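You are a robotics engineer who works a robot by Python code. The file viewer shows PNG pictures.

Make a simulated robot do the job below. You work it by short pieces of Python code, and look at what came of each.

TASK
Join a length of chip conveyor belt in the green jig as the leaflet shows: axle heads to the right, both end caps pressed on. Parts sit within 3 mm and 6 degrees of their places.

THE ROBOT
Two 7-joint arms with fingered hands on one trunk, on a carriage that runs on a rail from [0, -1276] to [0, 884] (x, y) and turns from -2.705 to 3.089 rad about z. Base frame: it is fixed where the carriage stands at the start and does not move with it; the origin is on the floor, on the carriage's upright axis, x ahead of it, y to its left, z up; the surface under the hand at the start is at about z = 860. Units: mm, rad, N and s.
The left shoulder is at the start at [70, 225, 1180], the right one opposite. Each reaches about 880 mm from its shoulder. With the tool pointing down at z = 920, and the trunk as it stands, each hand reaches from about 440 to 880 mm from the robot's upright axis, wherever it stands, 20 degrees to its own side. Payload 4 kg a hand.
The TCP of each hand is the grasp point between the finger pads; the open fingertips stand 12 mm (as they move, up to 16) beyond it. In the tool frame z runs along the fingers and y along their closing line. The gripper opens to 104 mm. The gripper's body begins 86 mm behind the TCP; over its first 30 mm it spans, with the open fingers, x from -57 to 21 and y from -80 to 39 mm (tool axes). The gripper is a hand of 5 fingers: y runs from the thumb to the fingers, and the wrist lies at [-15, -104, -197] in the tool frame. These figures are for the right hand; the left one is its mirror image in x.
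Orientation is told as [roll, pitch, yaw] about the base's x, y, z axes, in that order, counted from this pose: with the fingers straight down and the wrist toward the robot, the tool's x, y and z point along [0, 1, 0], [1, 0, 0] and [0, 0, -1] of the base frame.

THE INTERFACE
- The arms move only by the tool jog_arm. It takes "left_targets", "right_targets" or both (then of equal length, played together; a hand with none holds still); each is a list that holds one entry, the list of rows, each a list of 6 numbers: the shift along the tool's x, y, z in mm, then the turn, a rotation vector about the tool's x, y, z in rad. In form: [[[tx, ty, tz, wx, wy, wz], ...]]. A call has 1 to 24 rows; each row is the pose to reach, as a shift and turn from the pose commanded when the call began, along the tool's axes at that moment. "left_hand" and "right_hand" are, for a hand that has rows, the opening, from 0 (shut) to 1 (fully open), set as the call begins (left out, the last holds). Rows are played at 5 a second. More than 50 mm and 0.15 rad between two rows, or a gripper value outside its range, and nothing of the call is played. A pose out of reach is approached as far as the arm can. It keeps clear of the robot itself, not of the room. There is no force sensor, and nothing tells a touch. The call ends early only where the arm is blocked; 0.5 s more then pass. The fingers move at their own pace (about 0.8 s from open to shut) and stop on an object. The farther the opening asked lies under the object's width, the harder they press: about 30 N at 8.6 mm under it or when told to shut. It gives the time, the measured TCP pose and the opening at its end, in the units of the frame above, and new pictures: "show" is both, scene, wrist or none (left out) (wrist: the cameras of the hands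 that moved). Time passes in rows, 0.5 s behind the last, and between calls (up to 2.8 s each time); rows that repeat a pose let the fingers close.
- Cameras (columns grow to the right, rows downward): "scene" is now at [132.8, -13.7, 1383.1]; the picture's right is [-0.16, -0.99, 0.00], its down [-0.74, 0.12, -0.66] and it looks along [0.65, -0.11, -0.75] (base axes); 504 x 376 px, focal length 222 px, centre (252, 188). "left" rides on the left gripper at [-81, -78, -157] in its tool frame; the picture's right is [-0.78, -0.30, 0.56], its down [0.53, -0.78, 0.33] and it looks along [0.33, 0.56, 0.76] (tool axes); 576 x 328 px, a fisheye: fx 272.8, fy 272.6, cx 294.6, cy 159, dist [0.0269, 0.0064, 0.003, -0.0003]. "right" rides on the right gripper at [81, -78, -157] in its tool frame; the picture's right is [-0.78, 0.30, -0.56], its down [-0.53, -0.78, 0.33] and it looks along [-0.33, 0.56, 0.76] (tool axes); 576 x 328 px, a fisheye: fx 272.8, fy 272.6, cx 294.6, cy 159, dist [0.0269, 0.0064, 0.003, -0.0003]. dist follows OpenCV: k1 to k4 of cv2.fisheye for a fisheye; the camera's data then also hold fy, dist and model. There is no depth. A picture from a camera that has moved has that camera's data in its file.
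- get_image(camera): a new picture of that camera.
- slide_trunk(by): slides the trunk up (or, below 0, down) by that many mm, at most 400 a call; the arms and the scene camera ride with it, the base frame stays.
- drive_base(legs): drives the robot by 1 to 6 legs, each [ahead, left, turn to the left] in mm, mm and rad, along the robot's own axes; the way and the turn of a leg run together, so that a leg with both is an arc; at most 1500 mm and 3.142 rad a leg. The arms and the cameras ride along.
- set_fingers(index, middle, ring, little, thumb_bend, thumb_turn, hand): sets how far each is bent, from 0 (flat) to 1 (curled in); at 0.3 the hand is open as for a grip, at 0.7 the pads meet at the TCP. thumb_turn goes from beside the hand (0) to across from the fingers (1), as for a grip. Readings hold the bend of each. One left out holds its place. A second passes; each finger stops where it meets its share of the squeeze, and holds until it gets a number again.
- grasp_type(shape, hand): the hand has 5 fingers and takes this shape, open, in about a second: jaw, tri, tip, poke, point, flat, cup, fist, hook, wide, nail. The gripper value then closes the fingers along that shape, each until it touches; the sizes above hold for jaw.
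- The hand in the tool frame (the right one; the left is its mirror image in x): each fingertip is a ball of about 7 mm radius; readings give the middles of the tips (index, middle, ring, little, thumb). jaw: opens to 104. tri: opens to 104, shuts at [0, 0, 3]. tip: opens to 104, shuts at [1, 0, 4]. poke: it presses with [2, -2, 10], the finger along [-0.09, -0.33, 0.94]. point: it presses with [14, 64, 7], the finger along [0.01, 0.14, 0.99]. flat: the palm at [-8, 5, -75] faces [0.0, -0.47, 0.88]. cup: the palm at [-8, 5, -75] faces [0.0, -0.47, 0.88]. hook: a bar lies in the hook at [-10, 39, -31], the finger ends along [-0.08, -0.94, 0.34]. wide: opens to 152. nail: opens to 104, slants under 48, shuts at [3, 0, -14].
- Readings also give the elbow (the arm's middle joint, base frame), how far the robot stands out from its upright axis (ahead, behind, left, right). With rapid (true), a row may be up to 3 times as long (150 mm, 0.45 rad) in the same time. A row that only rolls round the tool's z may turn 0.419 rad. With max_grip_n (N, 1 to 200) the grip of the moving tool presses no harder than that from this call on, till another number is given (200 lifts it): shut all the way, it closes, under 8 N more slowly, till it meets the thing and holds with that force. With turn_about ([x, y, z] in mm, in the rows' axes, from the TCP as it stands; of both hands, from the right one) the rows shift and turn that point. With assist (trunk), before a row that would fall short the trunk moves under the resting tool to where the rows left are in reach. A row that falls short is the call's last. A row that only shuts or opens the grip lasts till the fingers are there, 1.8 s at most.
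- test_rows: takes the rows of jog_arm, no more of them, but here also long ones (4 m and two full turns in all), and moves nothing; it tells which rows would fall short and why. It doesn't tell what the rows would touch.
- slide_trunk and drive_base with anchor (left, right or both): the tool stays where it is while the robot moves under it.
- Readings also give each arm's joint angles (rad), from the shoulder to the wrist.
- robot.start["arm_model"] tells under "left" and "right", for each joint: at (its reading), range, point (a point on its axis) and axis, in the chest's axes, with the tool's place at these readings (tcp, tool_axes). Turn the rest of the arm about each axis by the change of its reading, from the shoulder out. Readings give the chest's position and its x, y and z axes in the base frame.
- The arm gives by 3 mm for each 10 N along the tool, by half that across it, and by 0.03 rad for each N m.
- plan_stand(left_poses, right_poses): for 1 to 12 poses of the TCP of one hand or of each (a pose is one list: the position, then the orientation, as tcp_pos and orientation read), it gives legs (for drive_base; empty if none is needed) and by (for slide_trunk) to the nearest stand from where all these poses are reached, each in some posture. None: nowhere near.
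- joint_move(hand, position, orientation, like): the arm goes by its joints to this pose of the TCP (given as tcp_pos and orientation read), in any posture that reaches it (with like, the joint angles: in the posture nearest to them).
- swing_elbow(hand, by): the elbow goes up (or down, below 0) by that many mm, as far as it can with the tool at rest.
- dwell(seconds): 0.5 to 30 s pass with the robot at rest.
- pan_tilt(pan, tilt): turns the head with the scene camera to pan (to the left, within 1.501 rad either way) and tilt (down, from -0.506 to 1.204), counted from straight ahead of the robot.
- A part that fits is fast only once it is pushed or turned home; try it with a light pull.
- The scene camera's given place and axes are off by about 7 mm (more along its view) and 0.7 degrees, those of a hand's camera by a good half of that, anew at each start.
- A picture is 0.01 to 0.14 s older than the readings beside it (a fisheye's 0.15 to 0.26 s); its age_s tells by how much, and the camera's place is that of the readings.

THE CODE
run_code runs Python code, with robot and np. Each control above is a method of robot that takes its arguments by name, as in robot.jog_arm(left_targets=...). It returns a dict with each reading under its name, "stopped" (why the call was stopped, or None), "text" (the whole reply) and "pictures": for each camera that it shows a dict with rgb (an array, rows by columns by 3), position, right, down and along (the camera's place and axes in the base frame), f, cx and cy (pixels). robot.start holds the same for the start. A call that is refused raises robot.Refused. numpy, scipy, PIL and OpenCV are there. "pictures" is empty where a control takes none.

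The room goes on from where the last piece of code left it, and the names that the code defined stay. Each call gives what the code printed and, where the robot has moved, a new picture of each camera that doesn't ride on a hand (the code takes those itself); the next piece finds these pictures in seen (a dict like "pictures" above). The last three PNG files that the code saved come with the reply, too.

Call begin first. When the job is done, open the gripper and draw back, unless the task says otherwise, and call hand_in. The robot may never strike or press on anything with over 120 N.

Request:
begin()

```text
The code runs in /workdir/runs/start0.
clock: 0.0
left_tcp_pos: [620.3, 146.5, 1110.9]
left_orientation: [0.0, 0.0, -0.001]
left_finger_gap: 103.8
left_shape: jaw
left_bend: [0.3, 0.3, 0.3, 0.3, 0.3, 0.97]
left_fingertips: [[-6.1, 57.7, 2.8], [10.7, 58.5, 3.7], [27.6, 60.9, -0.3], [43.7, 57.0, -19.0], [0.2, -59.2, 2.0]]
left_joint angles: [1.182, 0.339, -0.559, 1.691, 0.586, -1.958, 0.618]
left_elbow: [378.6, 328.0, 1073.9]
right_tcp_pos: [516.4, -307.2, 1213.7]
right_orientation: [0.002, 0.001, 0.001]
right_finger_gap: 103.7
right_shape: jaw
right_bend: [0.3, 0.3, 0.3, 0.3, 0.3, 0.97]
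right_fingertips: [[6.0, 57.6, 2.8], [-10.7, 59.6, 3.0], [-27.5, 58.7, 0.7], [-42.9, 56.9, -19.0], [0.0, -59.2, 1.0]]
right_joint angles: [1.511, 0.974, -0.71, 1.873, -1.871, 1.902, -2.459]
right_elbow: [271.4, -498.6, 1181.5]
trunk travel left (down, up): [-675.0, 265.0]
robot x, y, heading: [-1.4, 0.1, -0.002]
stands out: [696.0, 228.0, 1104.0, 1496.0]
chest position: [-0.1, 0.9, 1180.0]
chest axes: [[1.0, 0.0, 0.0], [0.0, 1.0, 0.0], [0.0, 0.0, 1.0]]
head pan, tilt: [-0.164, 0.845]
at 0 s; pictures: scene
```

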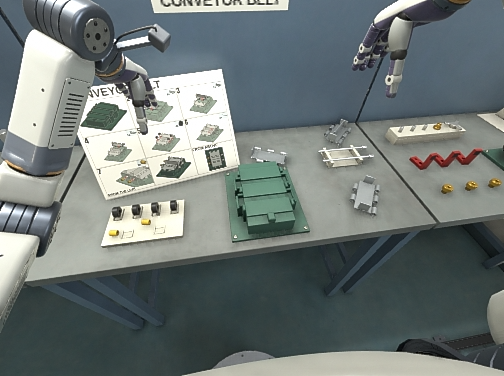

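```python
from PIL import Image
import cv2, json
print(robot.start.keys())
print(robot.start['arm_model'])
def save(pic,name,scale=2):
    im=Image.fromarray(pic['rgb'])
    im=im.resize((im.width*scale,im.height*scale),Image.LANCZOS)
    im.save(name)
r=robot.get_image(camera='scene')
print(r.keys()); print(r['text'])
p=r['pictures']['scene']
print({k:v for k,v in p.items() if k!='rgb'})
save(p,'scene.png',3)
r=robot.get_image(camera='left'); pl=r['pictures']['left']; save(pl,'left.png',2)
print({k:v for k,v in pl.items() if k!='rgb'})
r=robot.get_image(camera='right'); pr=r['pictures']['right']; save(pr,'right.png',2)
```

```text
dict_keys(['stopped', 'text', 'clock', 'left_tcp_pos', 'left_orientation', 'left_finger_gap', 'left_shape', 'left_bend', 'left_fingertips', 'left_joint angles', 'left_elbow', 'right_tcp_pos', 'right_orientation', 'right_finger_gap', 'right_shape', 'right_bend', 'right_fingertips', 'right_joint angles', 'right_elbow', 'trunk travel left (down, up)', 'robot x, y, heading', 'stands out', 'chest position', 'chest axes', 'head pan, tilt', 'pictures', 'arm_model'])
{'left': {'at': [1.18176, 0.33824, -0.55868, 1.69087, 0.58678, -1.95826, 0.61802], 'range': [[-1.15192, 2.96706], [-0.40143, 2.56563], [-2.56563, 2.56563], [0.03491, 2.51327], [-2.86234, 2.86234], [-2.00713, 2.00713], [-3.00197, 3.00197]], 'point': [[70.0, 155.0, 0.0], [70.0, 225.0, 0.0], [159.0, 258.8, -36.5], [376.4, 327.8, -107.3], [433.4, 278.3, -35.3], [515.3, 161.6, 129.2], [548.4, 161.7, 85.2]], 'axis': [[0.0, -1.0, 0.0], [0.3792, 0.0, 0.9253], [-0.8729, -0.3319, 0.3577], [0.0594, -0.7999, -0.5972], [-0.3762, 0.5362, -0.7556], [-0.4625, -0.8153, -0.3483], [-0.6012, -0.0002, 0.7991]], 'slides': [False, False, False, False, False, False, False], 'tcp': [619.6, 146.7, -68.2], 'tool_axes':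 [[-0.0006, 1.0, -0.0002], [1.0, 0.0006, -0.0007], [-0.0007, -0.0002, -1.0]]}, 'right': {'at': [1.51111, 0.97424, -0.7107, 1.87344, -1.87117, 1.90223, -2.45917], 'range': [[-1.15192, 2.96706], [-0.40143, 2.56563], [-2.56563, 2.56563], [0.03491, 2.51327], [-2.86234, 2.86234], [-2.00713, 2.00713], [-3.00197, 3.00197]], 'point': [[70.0, -155.0, 0.0], [70.0, -225.0, 0.0], [127.2, -309.4, -3.4], [272.3, -499.0, 3.1], [326.4, -451.5, 78.6], [411.4, -321.7, 231.2], [444.5, -321.7, 187.3]], 'axis': [[0.0, -1.0, 0.0], [-0.0596, 0.0, -0.9982], [0.5607, -0.8273, -0.0335], [-0.587, -0.4258, 0.6886], [0.3903, 0.5964, 0.7014], [-0.5039, 0.776, -0.3794], [0.6017, 0.0002, -0.7987]], 'slides': [False, False, False, False, False, False, False], 'tcp': [515.8, -306.7, 34.0], 'tool_axes': [[-0.0001, 1.0, 0.0001], [1.0, 0.0001, -0.0002], [-0.0002, 0.0001, -1.0]]}}
dict_keys(['stopped', 'text', 'taken', 'pictures'])
taken
{'position': array([ 132.8,  -13.7, 1383.1]), 'right': array([-0.1636, -0.9865,  0.    ]), 'down': array([-0.7383,  0.1224, -0.6633]), 'along': array([ 0.6543, -0.1085, -0.7484]), 'f': 221.5, 'cx': 252.0, 'cy': 188.0, 'age_s': 0.083}
{'position': array([ 541.8,   64.5, 1269.3]), 'right': array([-0.2969, -0.7754, -0.5573]), 'down': array([-0.7771,  0.5354, -0.3308]), 'along': array([ 0.5549,  0.3349, -0.7615]), 'f': 272.8, 'cx': 294.6, 'cy': 159.0, 'fy': 272.6, 'dist': array([ 0.0269,  0.0064,  0.003 , -0.0003]), 'model': 'fisheye', 'age_s': 0.204}
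at 0 s; pictures: scene.png, left.png, right.png
```

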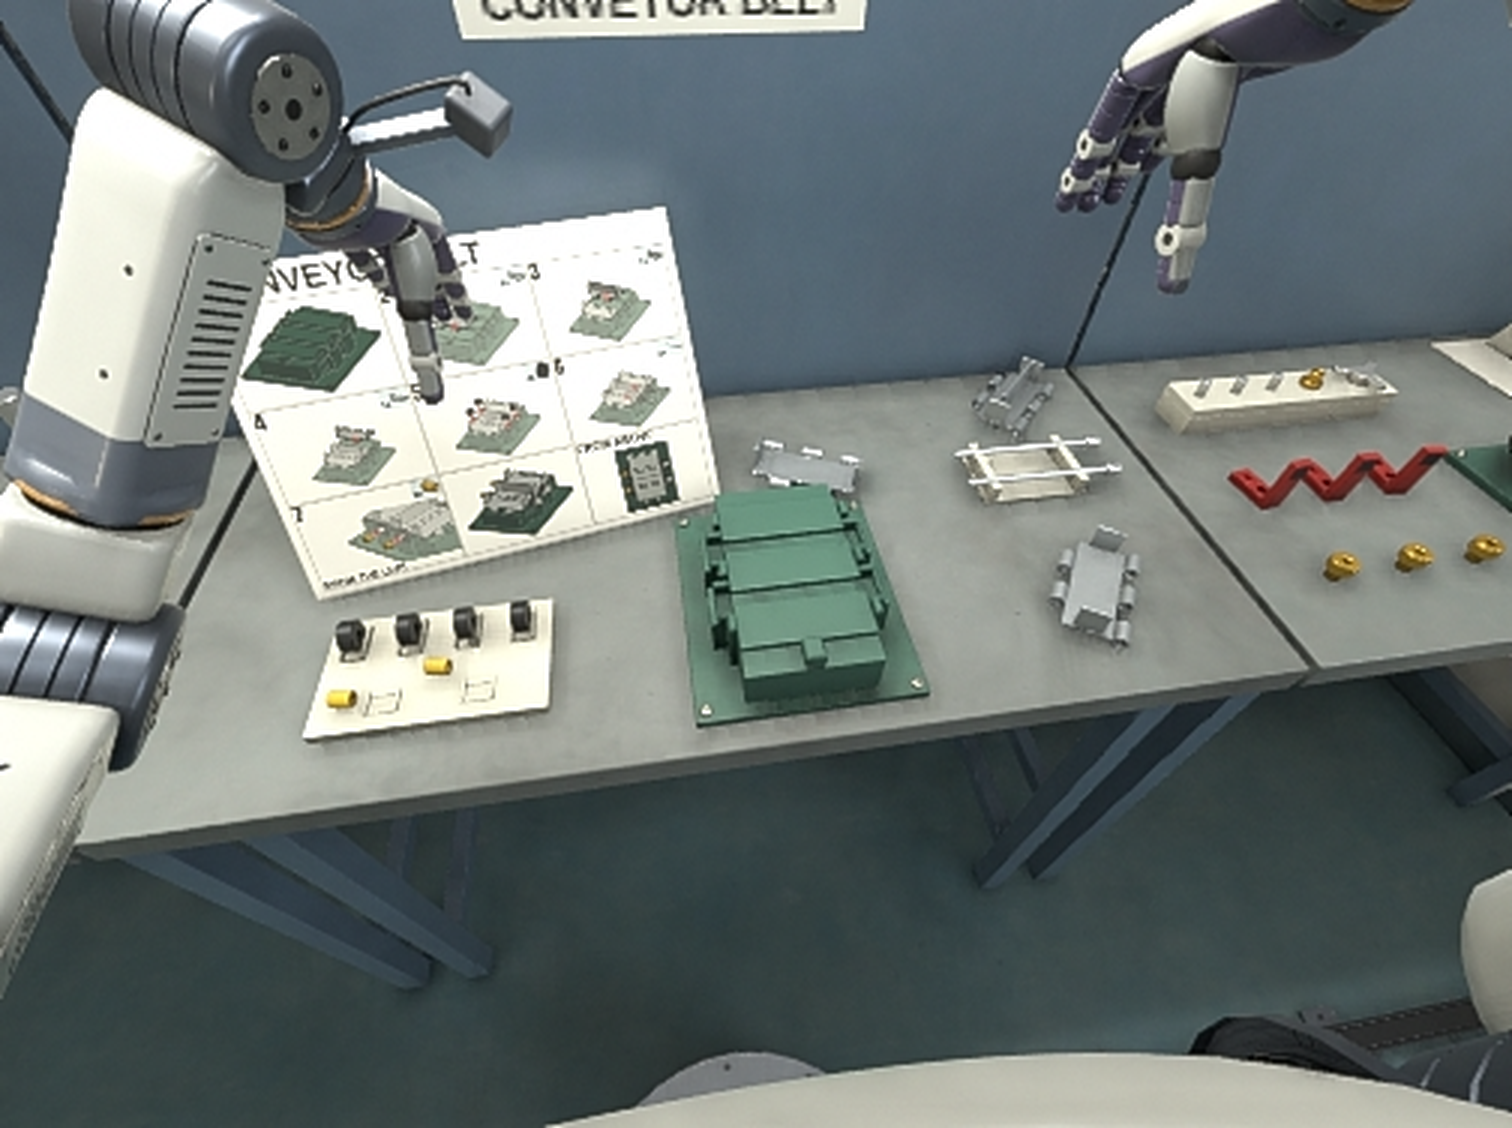

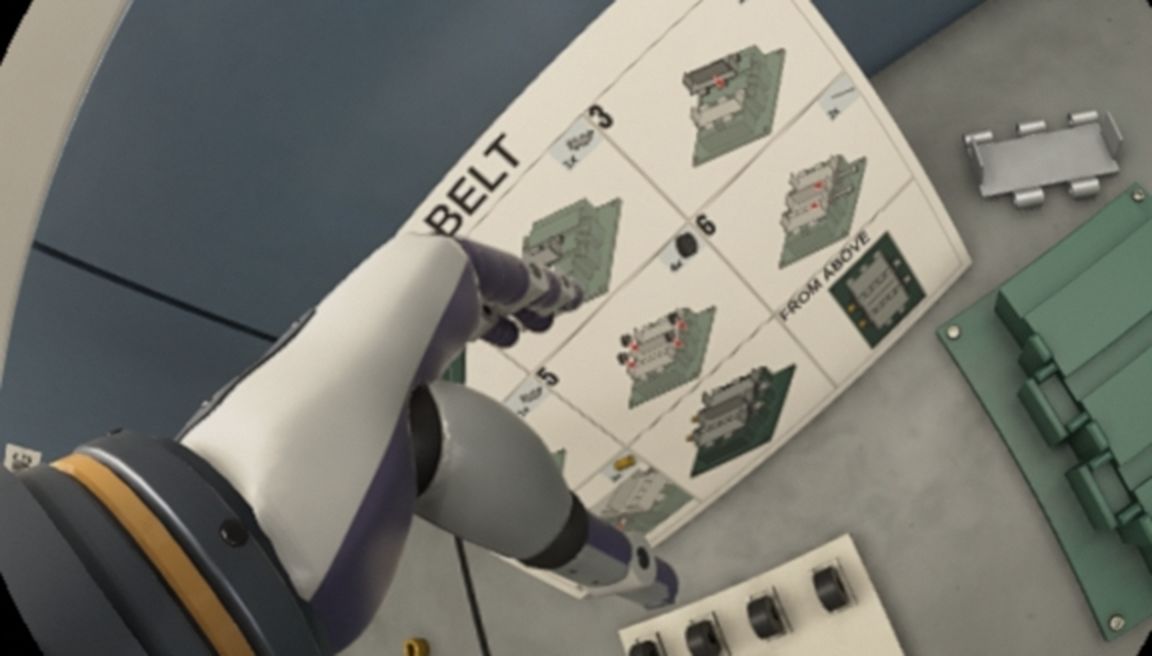

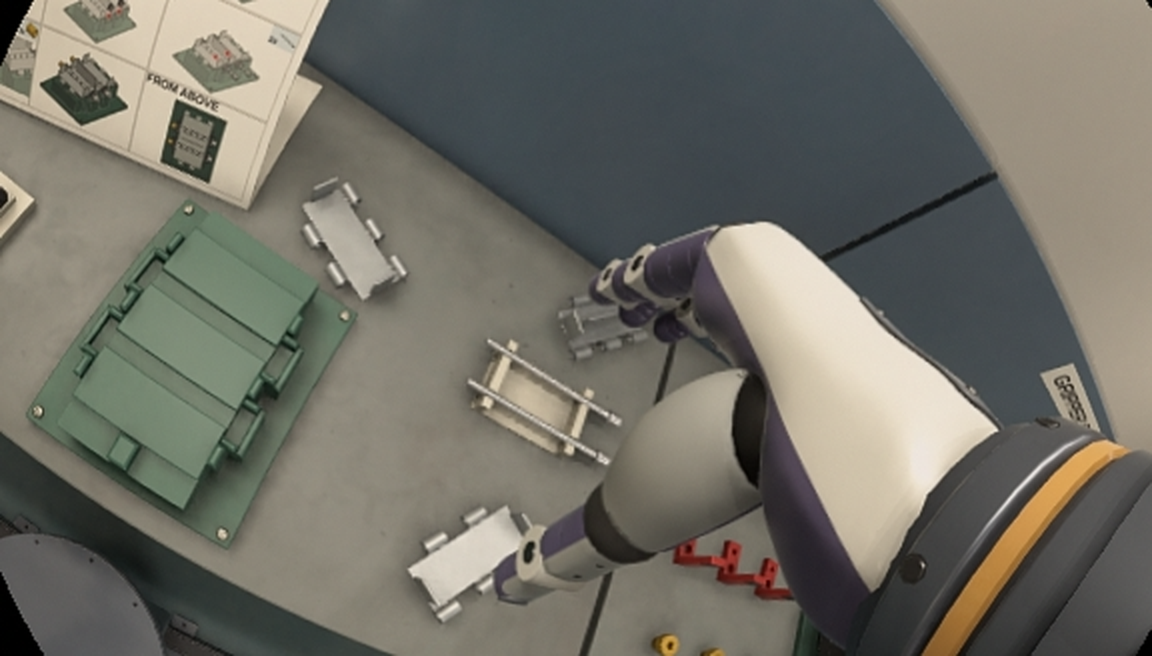

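```python
import time
lib = r'''
import numpy as np, cv2, time
from PIL import Image, ImageDraw
from scipy.spatial.transform import Rotation as Rot, Slerp
np.set_printoptions(precision=2, suppress=True, linewidth=160)
R0=np.array([[0,1,0],[1,0,0],[0,0,-1.]]).T
def ori2R(o): return Rot.from_euler('xyz',o).as_matrix()@R0
def R2ori(R): return Rot.from_matrix(R@R0.T).as_euler('xyz')
def rv(v): return Rot.from_rotvec(v).as_matrix()
def Rz(a): return rv([0,0,a])
def Ry(a): return rv([0,a,0])
def Rx(a): return rv([a,0,0])
def unit(v):
    v=np.array(v,float); return v/np.linalg.norm(v)
def camR(p): return np.stack([p['right'],p['down'],p['along']],1)
def project(p,P):
    P=np.atleast_2d(np.array(P,float))
    c=(P-p['position'])@camR(p)
    if p.get('model')=='fisheye':
        r=np.hypot(c[:,0],c[:,1]); th=np.arctan2(r,c[:,2]); k=p['dist']
        td=th*(1+k[0]*th**2+k[1]*th**4+k[2]*th**6+k[3]*th**8)
        s=td/np.maximum(r,1e-9)
        return np.stack([p['f']*c[:,0]*s+p['cx'],p['fy']*c[:,1]*s+p['cy']],1)
    return np.stack([p['f']*c[:,0]/c[:,2]+p['cx'],p['f']*c[:,1]/c[:,2]+p['cy']],1)
def ray(p,uv):
    u,v=uv
    if p.get('model')=='fisheye':
        x=(u-p['cx'])/p['f']; y=(v-p['cy'])/p['fy']; td=np.hypot(x,y); th=td; k=p['dist']
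        for i in range(20):
            th=td/(1+k[0]*th**2+k[1]*th**4+k[2]*th**6+k[3]*th**8)
        s=np.sin(th)/max(td,1e-9); d=np.array([x*s,y*s,np.cos(th)])
    else:
        d=unit([(u-p['cx'])/p['f'],(v-p['cy'])/p['f'],1])
    return camR(p)@d
def onz(p,uv,z):
    d=ray(p,uv); return p['position']+d*(z-p['position'][2])/d[2]
def triang(obs):
    A=np.zeros((3,3)); b=np.zeros(3)
    for p,uv in obs:
        d=ray(p,uv); M=np.eye(3)-np.outer(d,d); A+=M; b+=M@p['position']
    X=np.linalg.solve(A,b)
    return X,[np.round(project(p,X)[0]-uv,1) for p,uv in obs]
def sample(p,P,shape):
    uv=project(p,P).astype(np.float32)
    c=(P-p['position'])@camR(p)
    if p.get('model')!='fisheye': uv[c[:,2]<=0]=-100
    return cv2.remap(p['rgb'],uv[:,0].reshape(shape),uv[:,1].reshape(shape),cv2.INTER_CUBIC)
def ortho(p,xr,yr,z,s=4,grid=10):
    # top view: picture up = +x, picture left = +y
    xs=np.arange(xr[1],xr[0],-1/s); ys=np.arange(yr[1],yr[0],-1/s)
    Y,X=np.meshgrid(ys,xs); P=np.stack([X.ravel(),Y.ravel(),np.full(X.size,z)],1)
    im=Image.fromarray(sample(p,P,X.shape)); d=ImageDraw.Draw(im,'RGBA')
    if grid:
        for x in np.arange(np.ceil(xr[0]/grid)*grid,xr[1],grid):
            v=(xr[1]-x)*s; d.line([(0,v),(im.width,v)],fill=(255,255,0,50)); d.text((2,v-10),'%d'%x,fill=(255,0,0,255))
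        for y in np.arange(np.ceil(yr[0]/grid)*grid,yr[1],grid):
            u=(yr[1]-y)*s; d.line([(u,0),(u,im.height)],fill=(255,255,0,50)); d.text((u+2,2),'%d'%y,fill=(255,0,0,255))
    return im
def virt(p,target,f=900,size=(1000,800),up=(0,0,1)):
    a=unit(np.array(target,float)-p['position']); r=unit(np.cross(a,up)); d=np.cross(a,r)
    U,V=np.meshgrid(np.arange(size[0])-size[0]/2,np.arange(size[1])-size[1]/2)
    P=p['position']+100*(a+np.outer(U.ravel()/f,r)+np.outer(V.ravel()/f,d))
    return dict(rgb=sample(p,P,U.shape),position=p['position'],right=r,down=d,along=a,f=f,cx=size[0]/2,cy=size[1]/2)
def save(pic,name,scale=2):
    im=Image.fromarray(pic['rgb'])
    if scale!=1: im=im.resize((im.width*scale,im.height*scale),Image.LANCZOS)
    im.save(name)
'''
open('lib.py','w').write(lib); exec(lib)
for n,uv in dict(jigFL=(232,241),jigFR=(310,231),jigBL=(225,171),trayFL=(101,246),trayFR=(183,235),leafBL=(106,199),leafBR=(239,165),p1=(268,157),p2=(338,133),p3=(366,196),ax=(345,158),wall=(300,126),edge=(300,240)).items():
    print(n,onz(p,uv,860))
ortho(p,(350,850),(-550,400),860,1.5,50).save('o.png')
```

```text
jigFL [416.76  -8.01 860.  ]
jigFR [ 411.97 -218.28  860.  ]
jigBL [680.96 -11.93 860.  ]
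trayFL [457.58 324.45 860.  ]
trayFR [455.55 118.54 860.  ]
leafBL [618.5  353.06 860.  ]
leafBR [702.89 -62.44 860.  ]
p1 [ 727.91 -170.81  860.  ]
p2 [ 826.54 -481.43  860.  ]
p3 [ 500.86 -428.06  860.  ]
ax [ 677.38 -442.05  860.  ]
wall [ 900.16 -345.13  860.  ]
edge [ 390.57 -183.54  860.  ]
at 0 s; pictures: o.png
```

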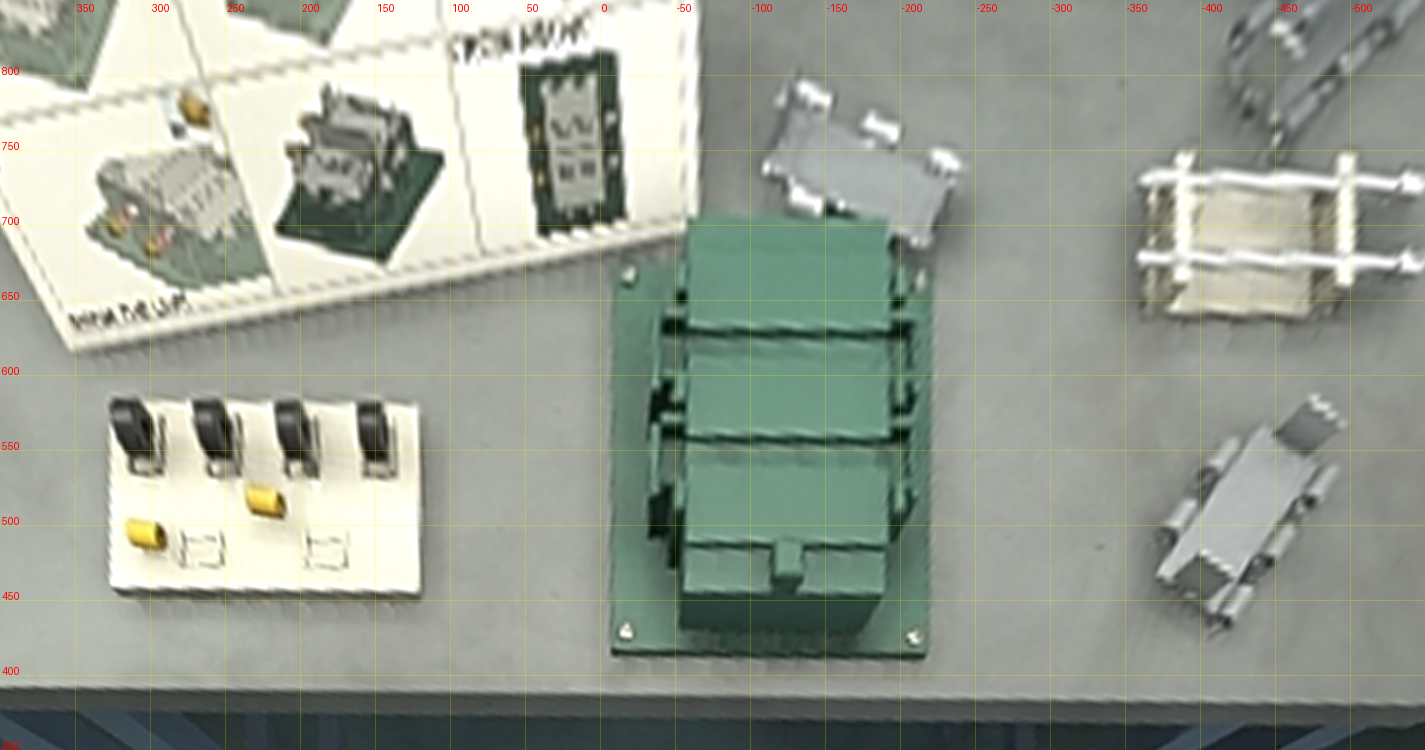

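```python
lib2 = r'''
CMD={}
LAST={}
def upd(r):
    LAST.clear(); LAST.update(r); return r
def meas(h): return np.array(LAST[h+'_tcp_pos'],float), ori2R(LAST[h+'_orientation'])
def sync(h=None):
    for k in ([h] if h else ['left','right']): CMD[k]=meas(k)
def mkrows(h,wps,step=40,astep=0.13):
    p0,Rr0=CMD[h]; rows=[]; pa,Ra=p0,Rr0
    for (pb,Rb) in wps:
        pb=np.array(pb,float)
        w=Rot.from_matrix(Ra.T@Rb).as_rotvec()
        n=max(1,int(np.ceil(max(np.linalg.norm(pb-pa)/step,np.linalg.norm(w)/astep)-1e-6)))
        for i in range(1,n+1):
            rows.append((pa+(pb-pa)*i/n, Ra@rv(w*i/n)))
        pa,Ra=pb,Rb
    return rows
def rel(h,rows):
    p0,Rr0=CMD[h]
    return [[float(x) for x in np.r_[Rr0.T@(p-p0),Rot.from_matrix(Rr0.T@R).as_rotvec()]] for p,R in rows]
def status(h):
    p,R=meas(h); pc,Rc=CMD[h]
    print(h,'t=%.1f'%LAST['clock'],'tcp',p,'err',p-pc,'rerr',np.round(Rot.from_matrix(R@Rc.T).as_rotvec(),3).tolist(),'gap',LAST[h+'_finger_gap'],'stop',LAST['stopped'])
def path(h,wps,step=40,astep=0.13,grip=None,quiet=False,**kw):
    rows=mkrows(h,wps,step,astep)
    while rows:
        ch,rows=rows[:24],rows[24:]
        a={h+'_targets':[rel(h,ch)]}
        if grip is not None: a[h+'_hand']=grip
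        r=upd(robot.jog_arm(**a,**kw))
        CMD[h]=ch[-1]
        if r['stopped']:
            print('STOPPED',r['stopped']); status(h); sync(h); return r
    if not quiet: status(h)
    return r
def go(h,p=None,R=None,d=None,**kw):
    pc,Rc=CMD[h]
    p=pc if p is None else np.array(p,float)
    if d is not None: p=p+np.array(d,float)
    return path(h,[(p,Rc if R is None else R)],**kw)
def test(h,wps):
    rows=[(np.array(p,float),R) for p,R in wps]
    r=robot.test_rows(**{h+'_targets':[rel(h,rows)]})
    print(r['text']); return r
def jm(h,p,R,like=None):
    a=dict(hand=h,position=[float(x) for x in p],orientation=[float(x) for x in R2ori(R)])
    if like is not None: a['like']=[float(x) for x in like]
    r=upd(robot.joint_move(**a)); CMD[h]=(np.array(p,float),R); status(h); print(r[h+'_joint angles']); return r
def img(c): return robot.get_image(camera=c)['pictures'][c]
CAMP={'left':np.array([-81,-78,-157.]),'right':np.array([81,-78,-157.])}
CAMA={'left':unit([0.33,0.56,0.76]),'right':unit([-0.33,0.56,0.76])}
'''
open('lib2.py','w').write(lib2); exec(lib2)
upd(robot.start); sync()
print(triang([(p,(718/3,497/3)),(pl,(971/2,262/2)),(pr,(247/2,208/2))]))
print(triang([(p,(320/3,599/3)),(pl,(581/2,598/2))]))
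print(triang([(p,(533/3,270/3)),(pl,(600/2,117/2))]))
print(triang([(p,(685/3,523/3)),(pl,(953/2,332/2)),(pr,(189/2,209/2))]))
print(triang([(p,(706/3,709/3)),(pl,(1117/2,623/2)),(pr,(38/2,411/2))]))
```

```text
(array([676.88, -61.9 , 875.93]), [array([0.3, 1. ]), array([ 1. , -1.4]), array([-0.5, -1.8])])
(array([593.44, 332.62, 883.18]), [array([0.5, 0.1]), array([-0.8,  0.3])])
(array([ 748.33,   89.19, 1112.46]), [array([-1.1,  0.2]), array([ 2.1, -2.1])])
(array([639.57, -19.5 , 879.49]), [array([-0.4,  0.9]), array([ 2. , -1.2]), array([ 0.2, -1.6])])
(array([414.65, -18.84, 878.3 ]), [array([0.5, 1.3]), array([ 1.9, -0.3]), array([-0.3, -3.1])])
at 0 s; pictures: none, as the robot has not moved
```

```python
LB=np.array([593.4,332.6,878.]); RB=np.array([676.9,-61.9,878.]); eu=unit(RB-LB)
v=np.array([748.3,89.2,1112.5])-LB; ev=unit(v-eu*(v@eu)); print(v@eu,v@ev,np.linalg.norm(RB-LB)); nl=np.cross(eu,ev); print(nl)
def leafpt(u,v): return LB+eu*u+ev*v
def leafpose(u,v,D=225,a=0.75):
    R=Rz(0.3)@Ry(-a)@R0
    d=R@unit([-0.1,0.33,0.94])
    cam=leafpt(u,v)-d*D
    P=cam-R@CAMP['left']
    return P,R
for u,v in [(70,220),(200,220),(335,220),(70,50),(200,50),(335,50)]:
    P,R=leafpose(u,v); print(P,(P-LB)@nl,(P+R@[0,45,0]-LB)@nl)
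P,R=leafpose(200,220)
test('left',[(CMD['left'][0]+[-40,0,0],CMD['left'][1]),(P,R)])
```

```text
270.2000029657601 255.38163285033485 403.24000297589527
[-0.9  -0.19  0.4 ]
[ 629.92  370.92 1122.31] 56.661311247179114 38.701804363208986
[ 656.84  243.73 1122.31] 56.661311247179015 38.70180436320887
[ 684.8   111.66 1122.31] 56.661311247179086 38.70180436320896
[564.06 356.97 966.21] 56.66131124717912 38.70180436320895
[590.98 229.79 966.21] 56.661311247179114 38.701804363208936
[618.93  97.72 966.21] 56.66131124717908 38.70180436320891
every row is in reach
left fingertips at the last pose, as now bent (base frame): [[700.0, 252.0, 1160.0], [697.0, 268.0, 1160.0], [690.0, 284.0, 1164.0], [671.0, 294.0, 1176.0], [616.0, 232.0, 1082.0]]
at 0 s; pictures: scene
```

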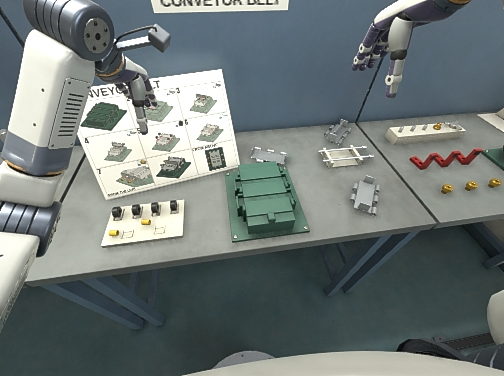

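```python
go('left',d=[-50,0,0],grip=0.05)
P,R=leafpose(200,220,240)
go('left',P,R)
def leafimg(pic,ur,vr,s=4):
    us=np.arange(ur[0],ur[1],1/s); vs=np.arange(vr[1],vr[0],-1/s)
    U,V=np.meshgrid(us,vs); PP=LB+np.outer(U.ravel(),eu)+np.outer(V.ravel(),ev)
    return Image.fromarray(sample(pic,PP,U.shape))
q=img('left'); save(q,'left.png',2); leafimg(q,(0,410),(0,330),3).save('leaf.png')
```

```text
left t=0.9 tcp [ 570.6  146.2 1111.7] err [ 0.3 -0.3  0.8] rerr [0.0, -0.001, 0.002] gap 46.7 stop None
left t=2.8 tcp [ 642.7  242.6 1131. ] err [-1.08  1.34  1.75] rerr [-0.005, 0.002, 0.002] gap 3.0 stop None
at 3 s; pictures: scene, left.png, leaf.png
```

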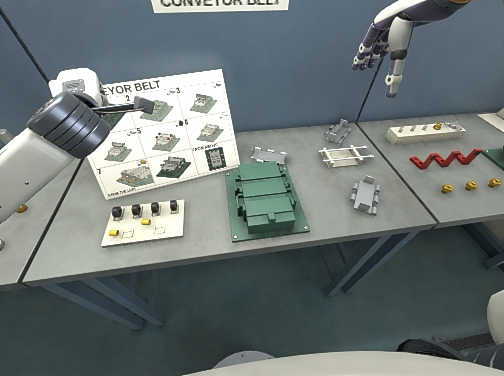

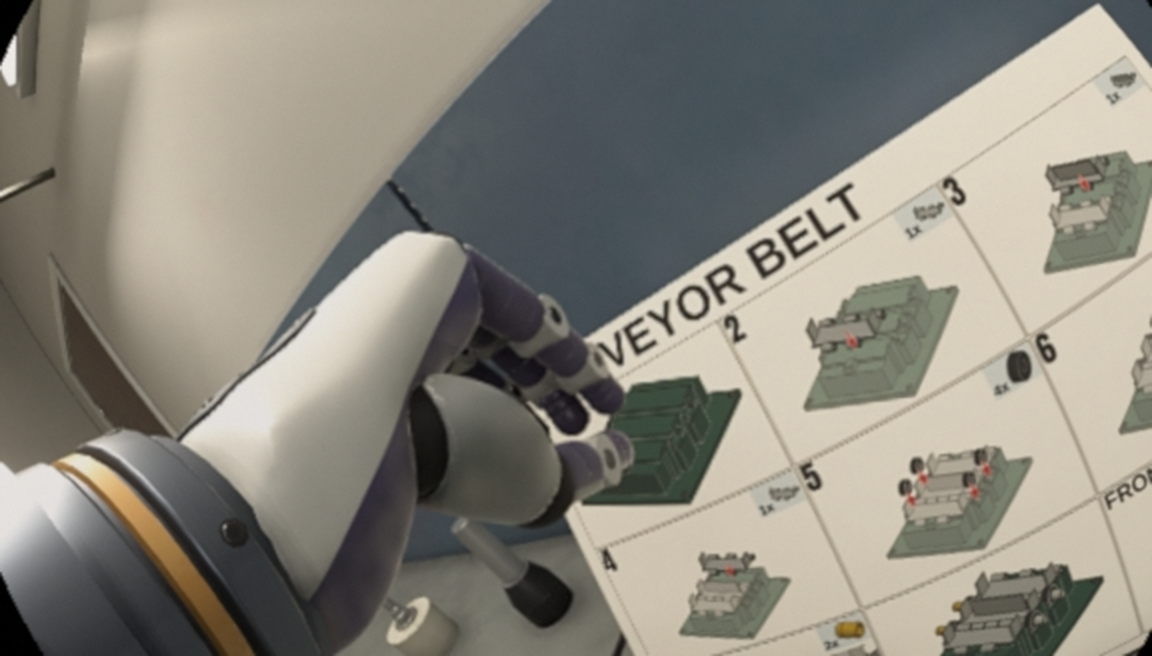

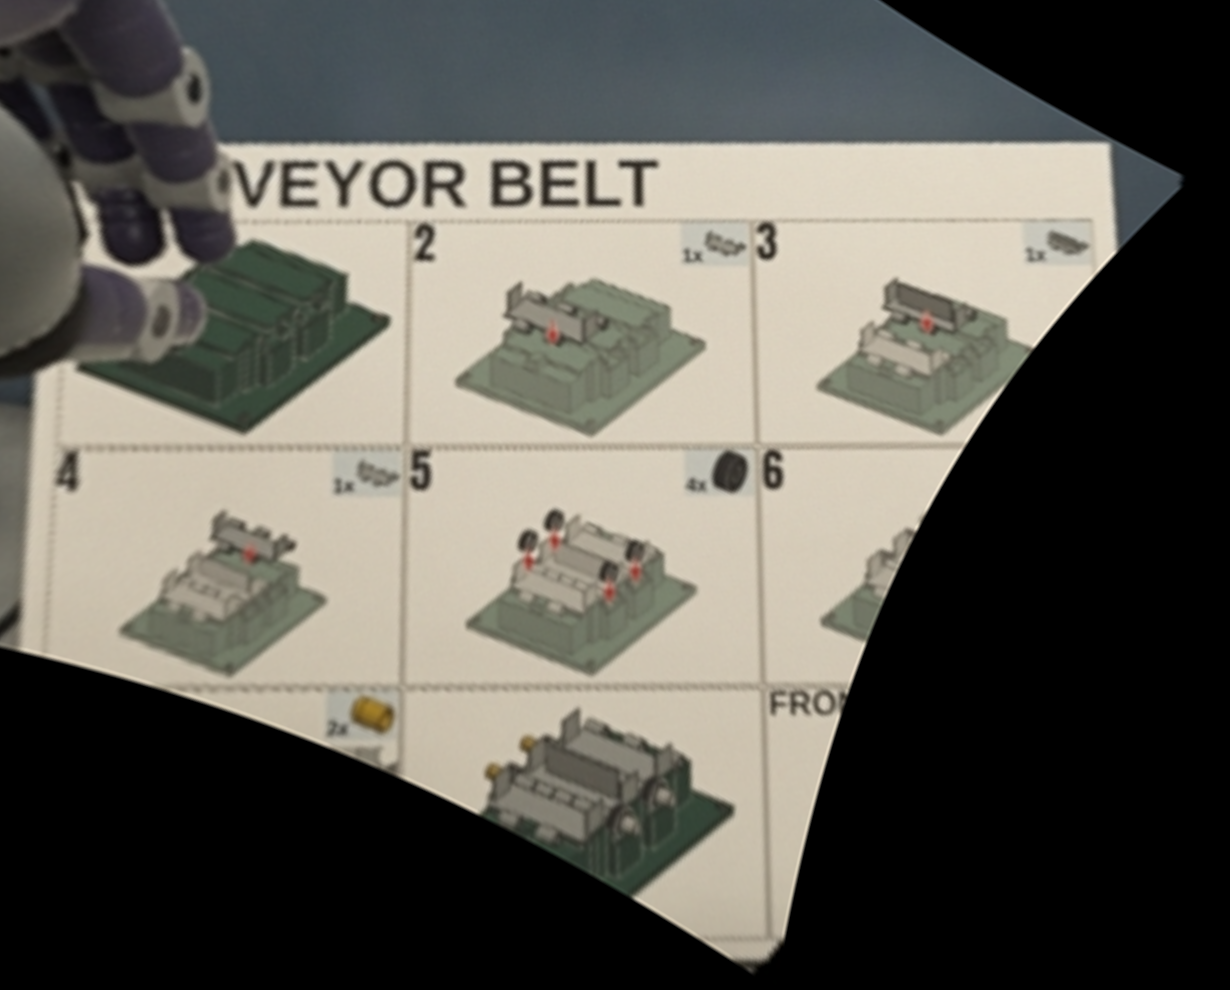

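```python
TR,e=triang([(p,(666/3,208/3)),(q,(1099/2,4/2))]); print(TR,e,(TR-LB)@nl)
X,e=triang([(p,(533/3,270/3)),(pl,(600/2,117/2)),(q,(954/2,190/2))]); print(X,e,(X-LB)@nl)
X,e=triang([(pl,(706/2,226/2)),(q,(1046/2,349/2))]); print(X,e,(X-LB)@nl)
LP={}
P,R=leafpose(320,140,215)
go('left',P,R)
q2=img('left'); LP['a']=q2; save(q2,'left.png',2); leafimg(q2,(200,410),(0,270),5).save('leaf.png')
```

```text
[ 852.96  -40.34 1120.1 ] [array([-0.2, -0.4]), array([0.8, 0.5])] -66.37735948857659
[ 777.03   95.97 1095.32] [array([-1.4,  1.8]), array([-2.8, -2.8]), array([ 4.2, -2.8])] -33.898233034774144
[ 732.11   89.6  1020.17] [array([-3.1,  0.3]), array([3.7, 0.4])] -22.098548572524027
left t=4.2 tcp [ 658.3  122.2 1045.2] err [-1.11  0.78  0.97] rerr [-0.002, 0.002, 0.005] gap 3.0 stop None
at 4 s; pictures: scene, left.png, leaf.png
```

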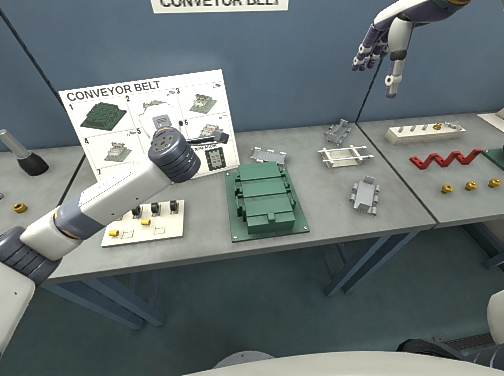

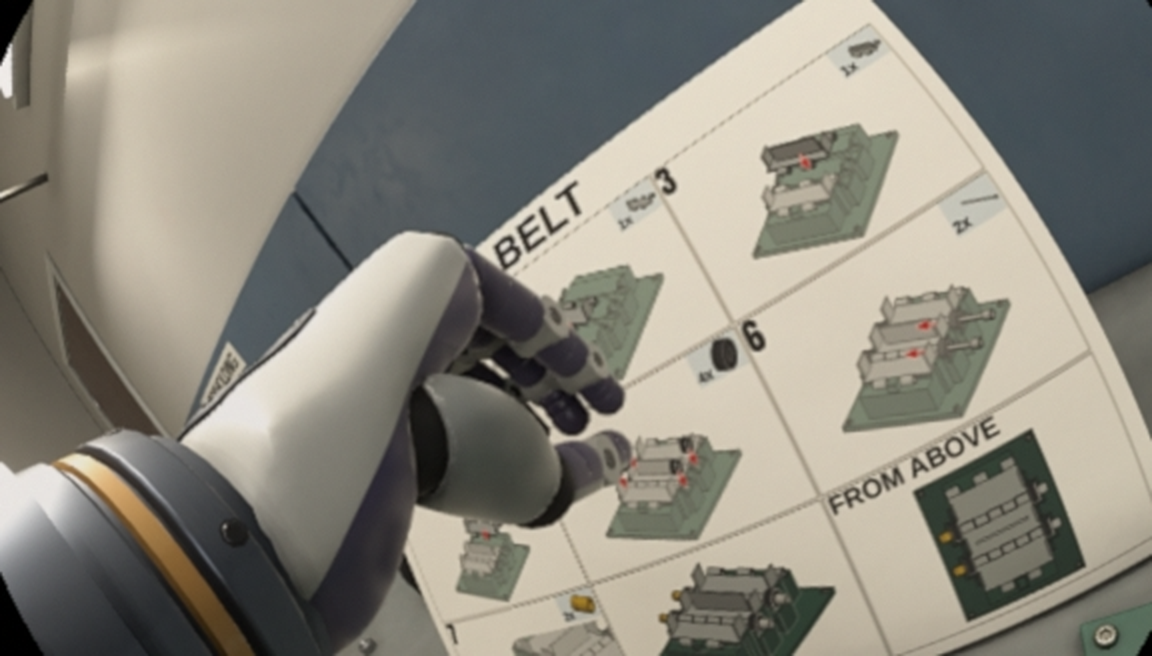

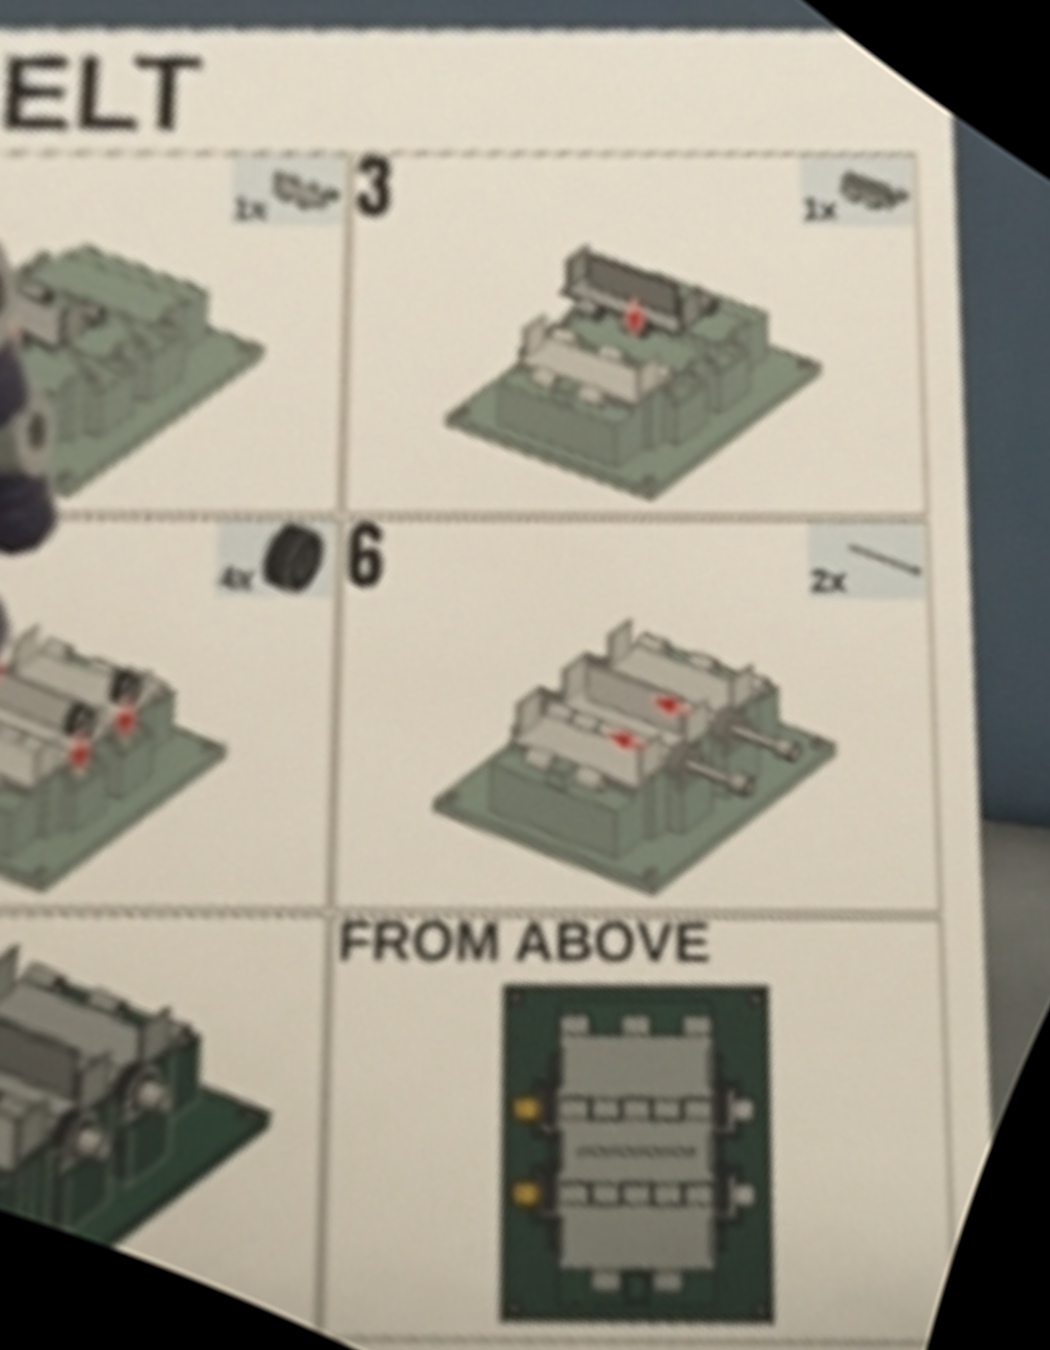

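```python
v=TR-LB; ev=unit(v-eu*(v@eu)); nl=np.cross(eu,ev); print(nl,v@eu,v@ev)
for nm,(u,v) in dict(b=(270,70),c=(90,80)).items():
    P,R=leafpose(u,v,205,a=0.6); print(P,(P-LB)@nl,(P+R@[0,45,0]-LB)@nl)
    go('left',P,R)
    LP[nm]=img('left')
leafimg(LP['b'],(130,410),(0,180),5).save('leaf.png')
leafimg(LP['c'],(0,280),(0,180),5).save('leaf2.png')
```

```text
[-0.79 -0.17  0.59] 418.599810031826 299.725030745749
[648.8  170.57 969.7 ] 37.387807563091854 22.494075360330267
left t=5.2 tcp [647.5 170.8 970.1] err [-1.3   0.23  0.4 ] rerr [0.0, -0.001, 0.004] gap 3.0 stop None
[617.29 347.89 977.78] 37.38780756309168 22.494075360330093
left t=6.6 tcp [616.8 347.5 978.4] err [-0.49 -0.39  0.62] rerr [0.002, -0.0, 0.005] gap 3.0 stop None
at 7 s; pictures: scene, leaf.png, leaf2.png
```

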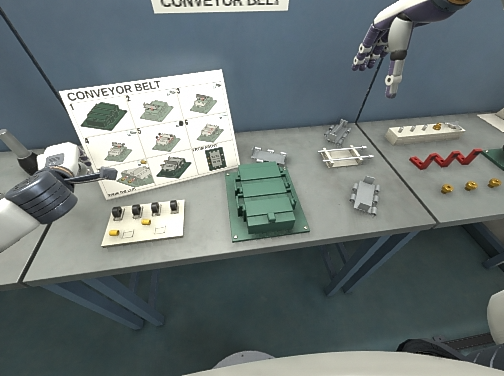

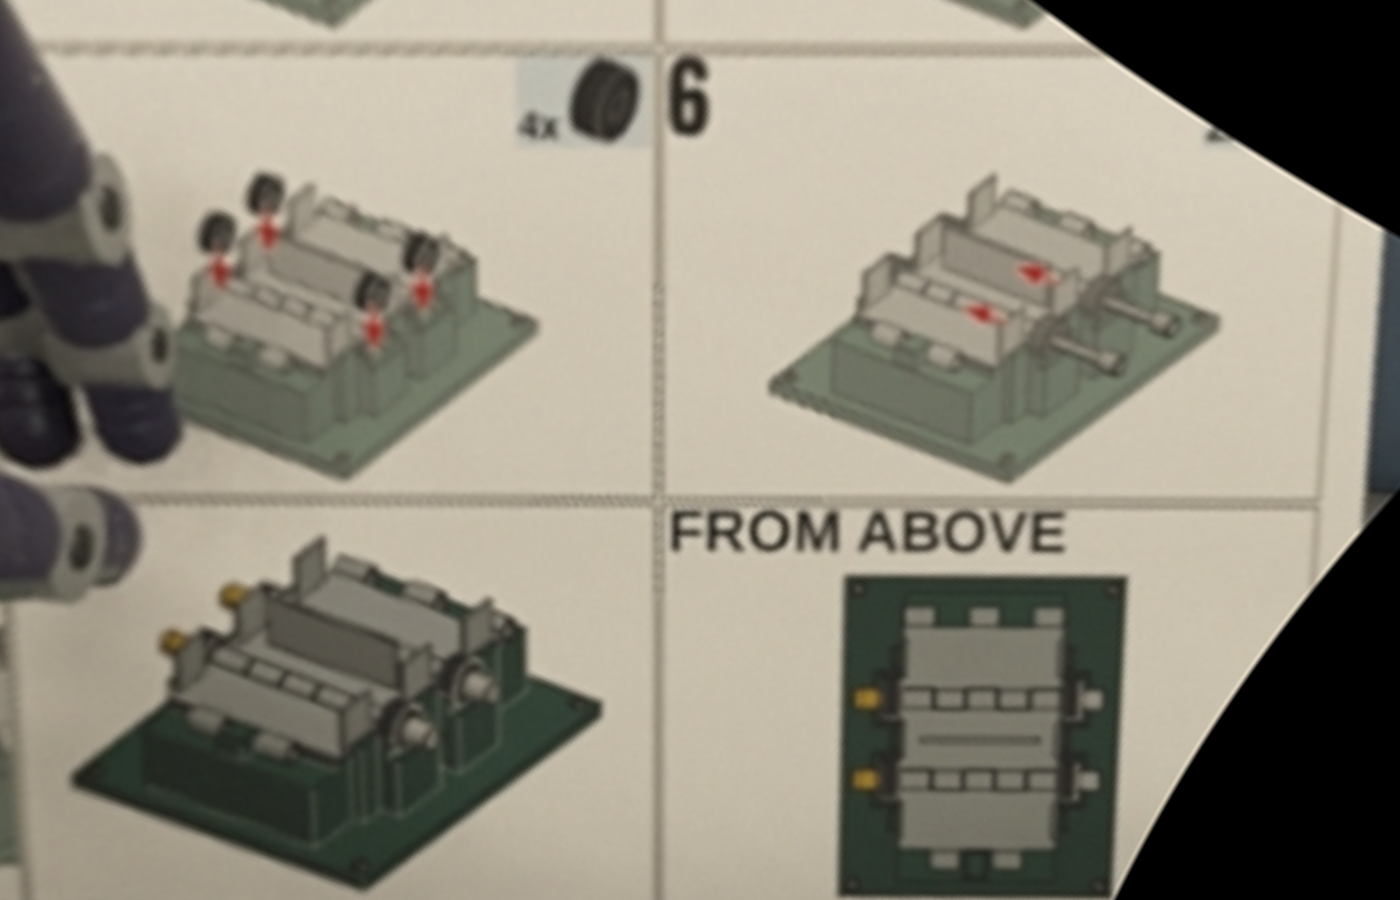

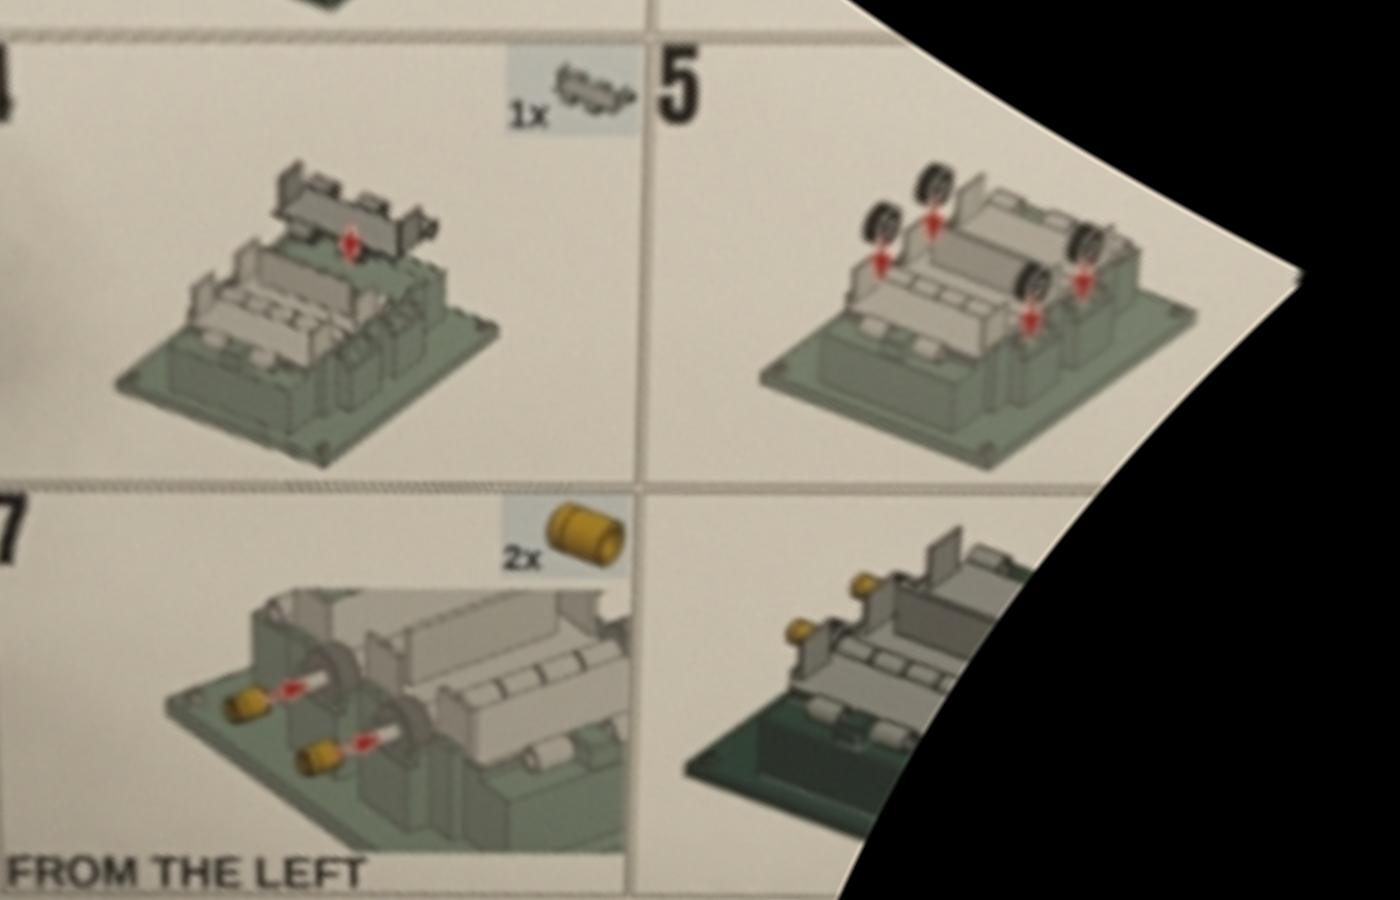

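```python
DB={}
def snap(h,name):
    q=img(h); q['tcp']=meas(h); q['cmd']=CMD[h]; q['h']=h; DB[name]=q; return q
go('left',[520,320,1000],Ry(-0.3)@R0)
go('left',[510,310,945],R0)
q=snap('left','t1'); save(q,'left.png',2)
ortho(q,(430,600),(100,340),875,6,10).save('o.png')
print(LAST['left_joint angles'])
```

```text
left t=8.1 tcp [ 518.9  320.5 1000.6] err [-1.1  0.5  0.6] rerr [0.001, 0.0, 0.001] gap 3.0 stop None
left t=9.1 tcp [509.  310.3 946.9] err [-1.   0.3  1.9] rerr [0.003, 0.003, -0.0] gap 3.0 stop None
[0.89, 1.251, -0.909, 2.145, 0.925, -1.248, 0.867]
at 9 s; pictures: scene, left.png, o.png
```

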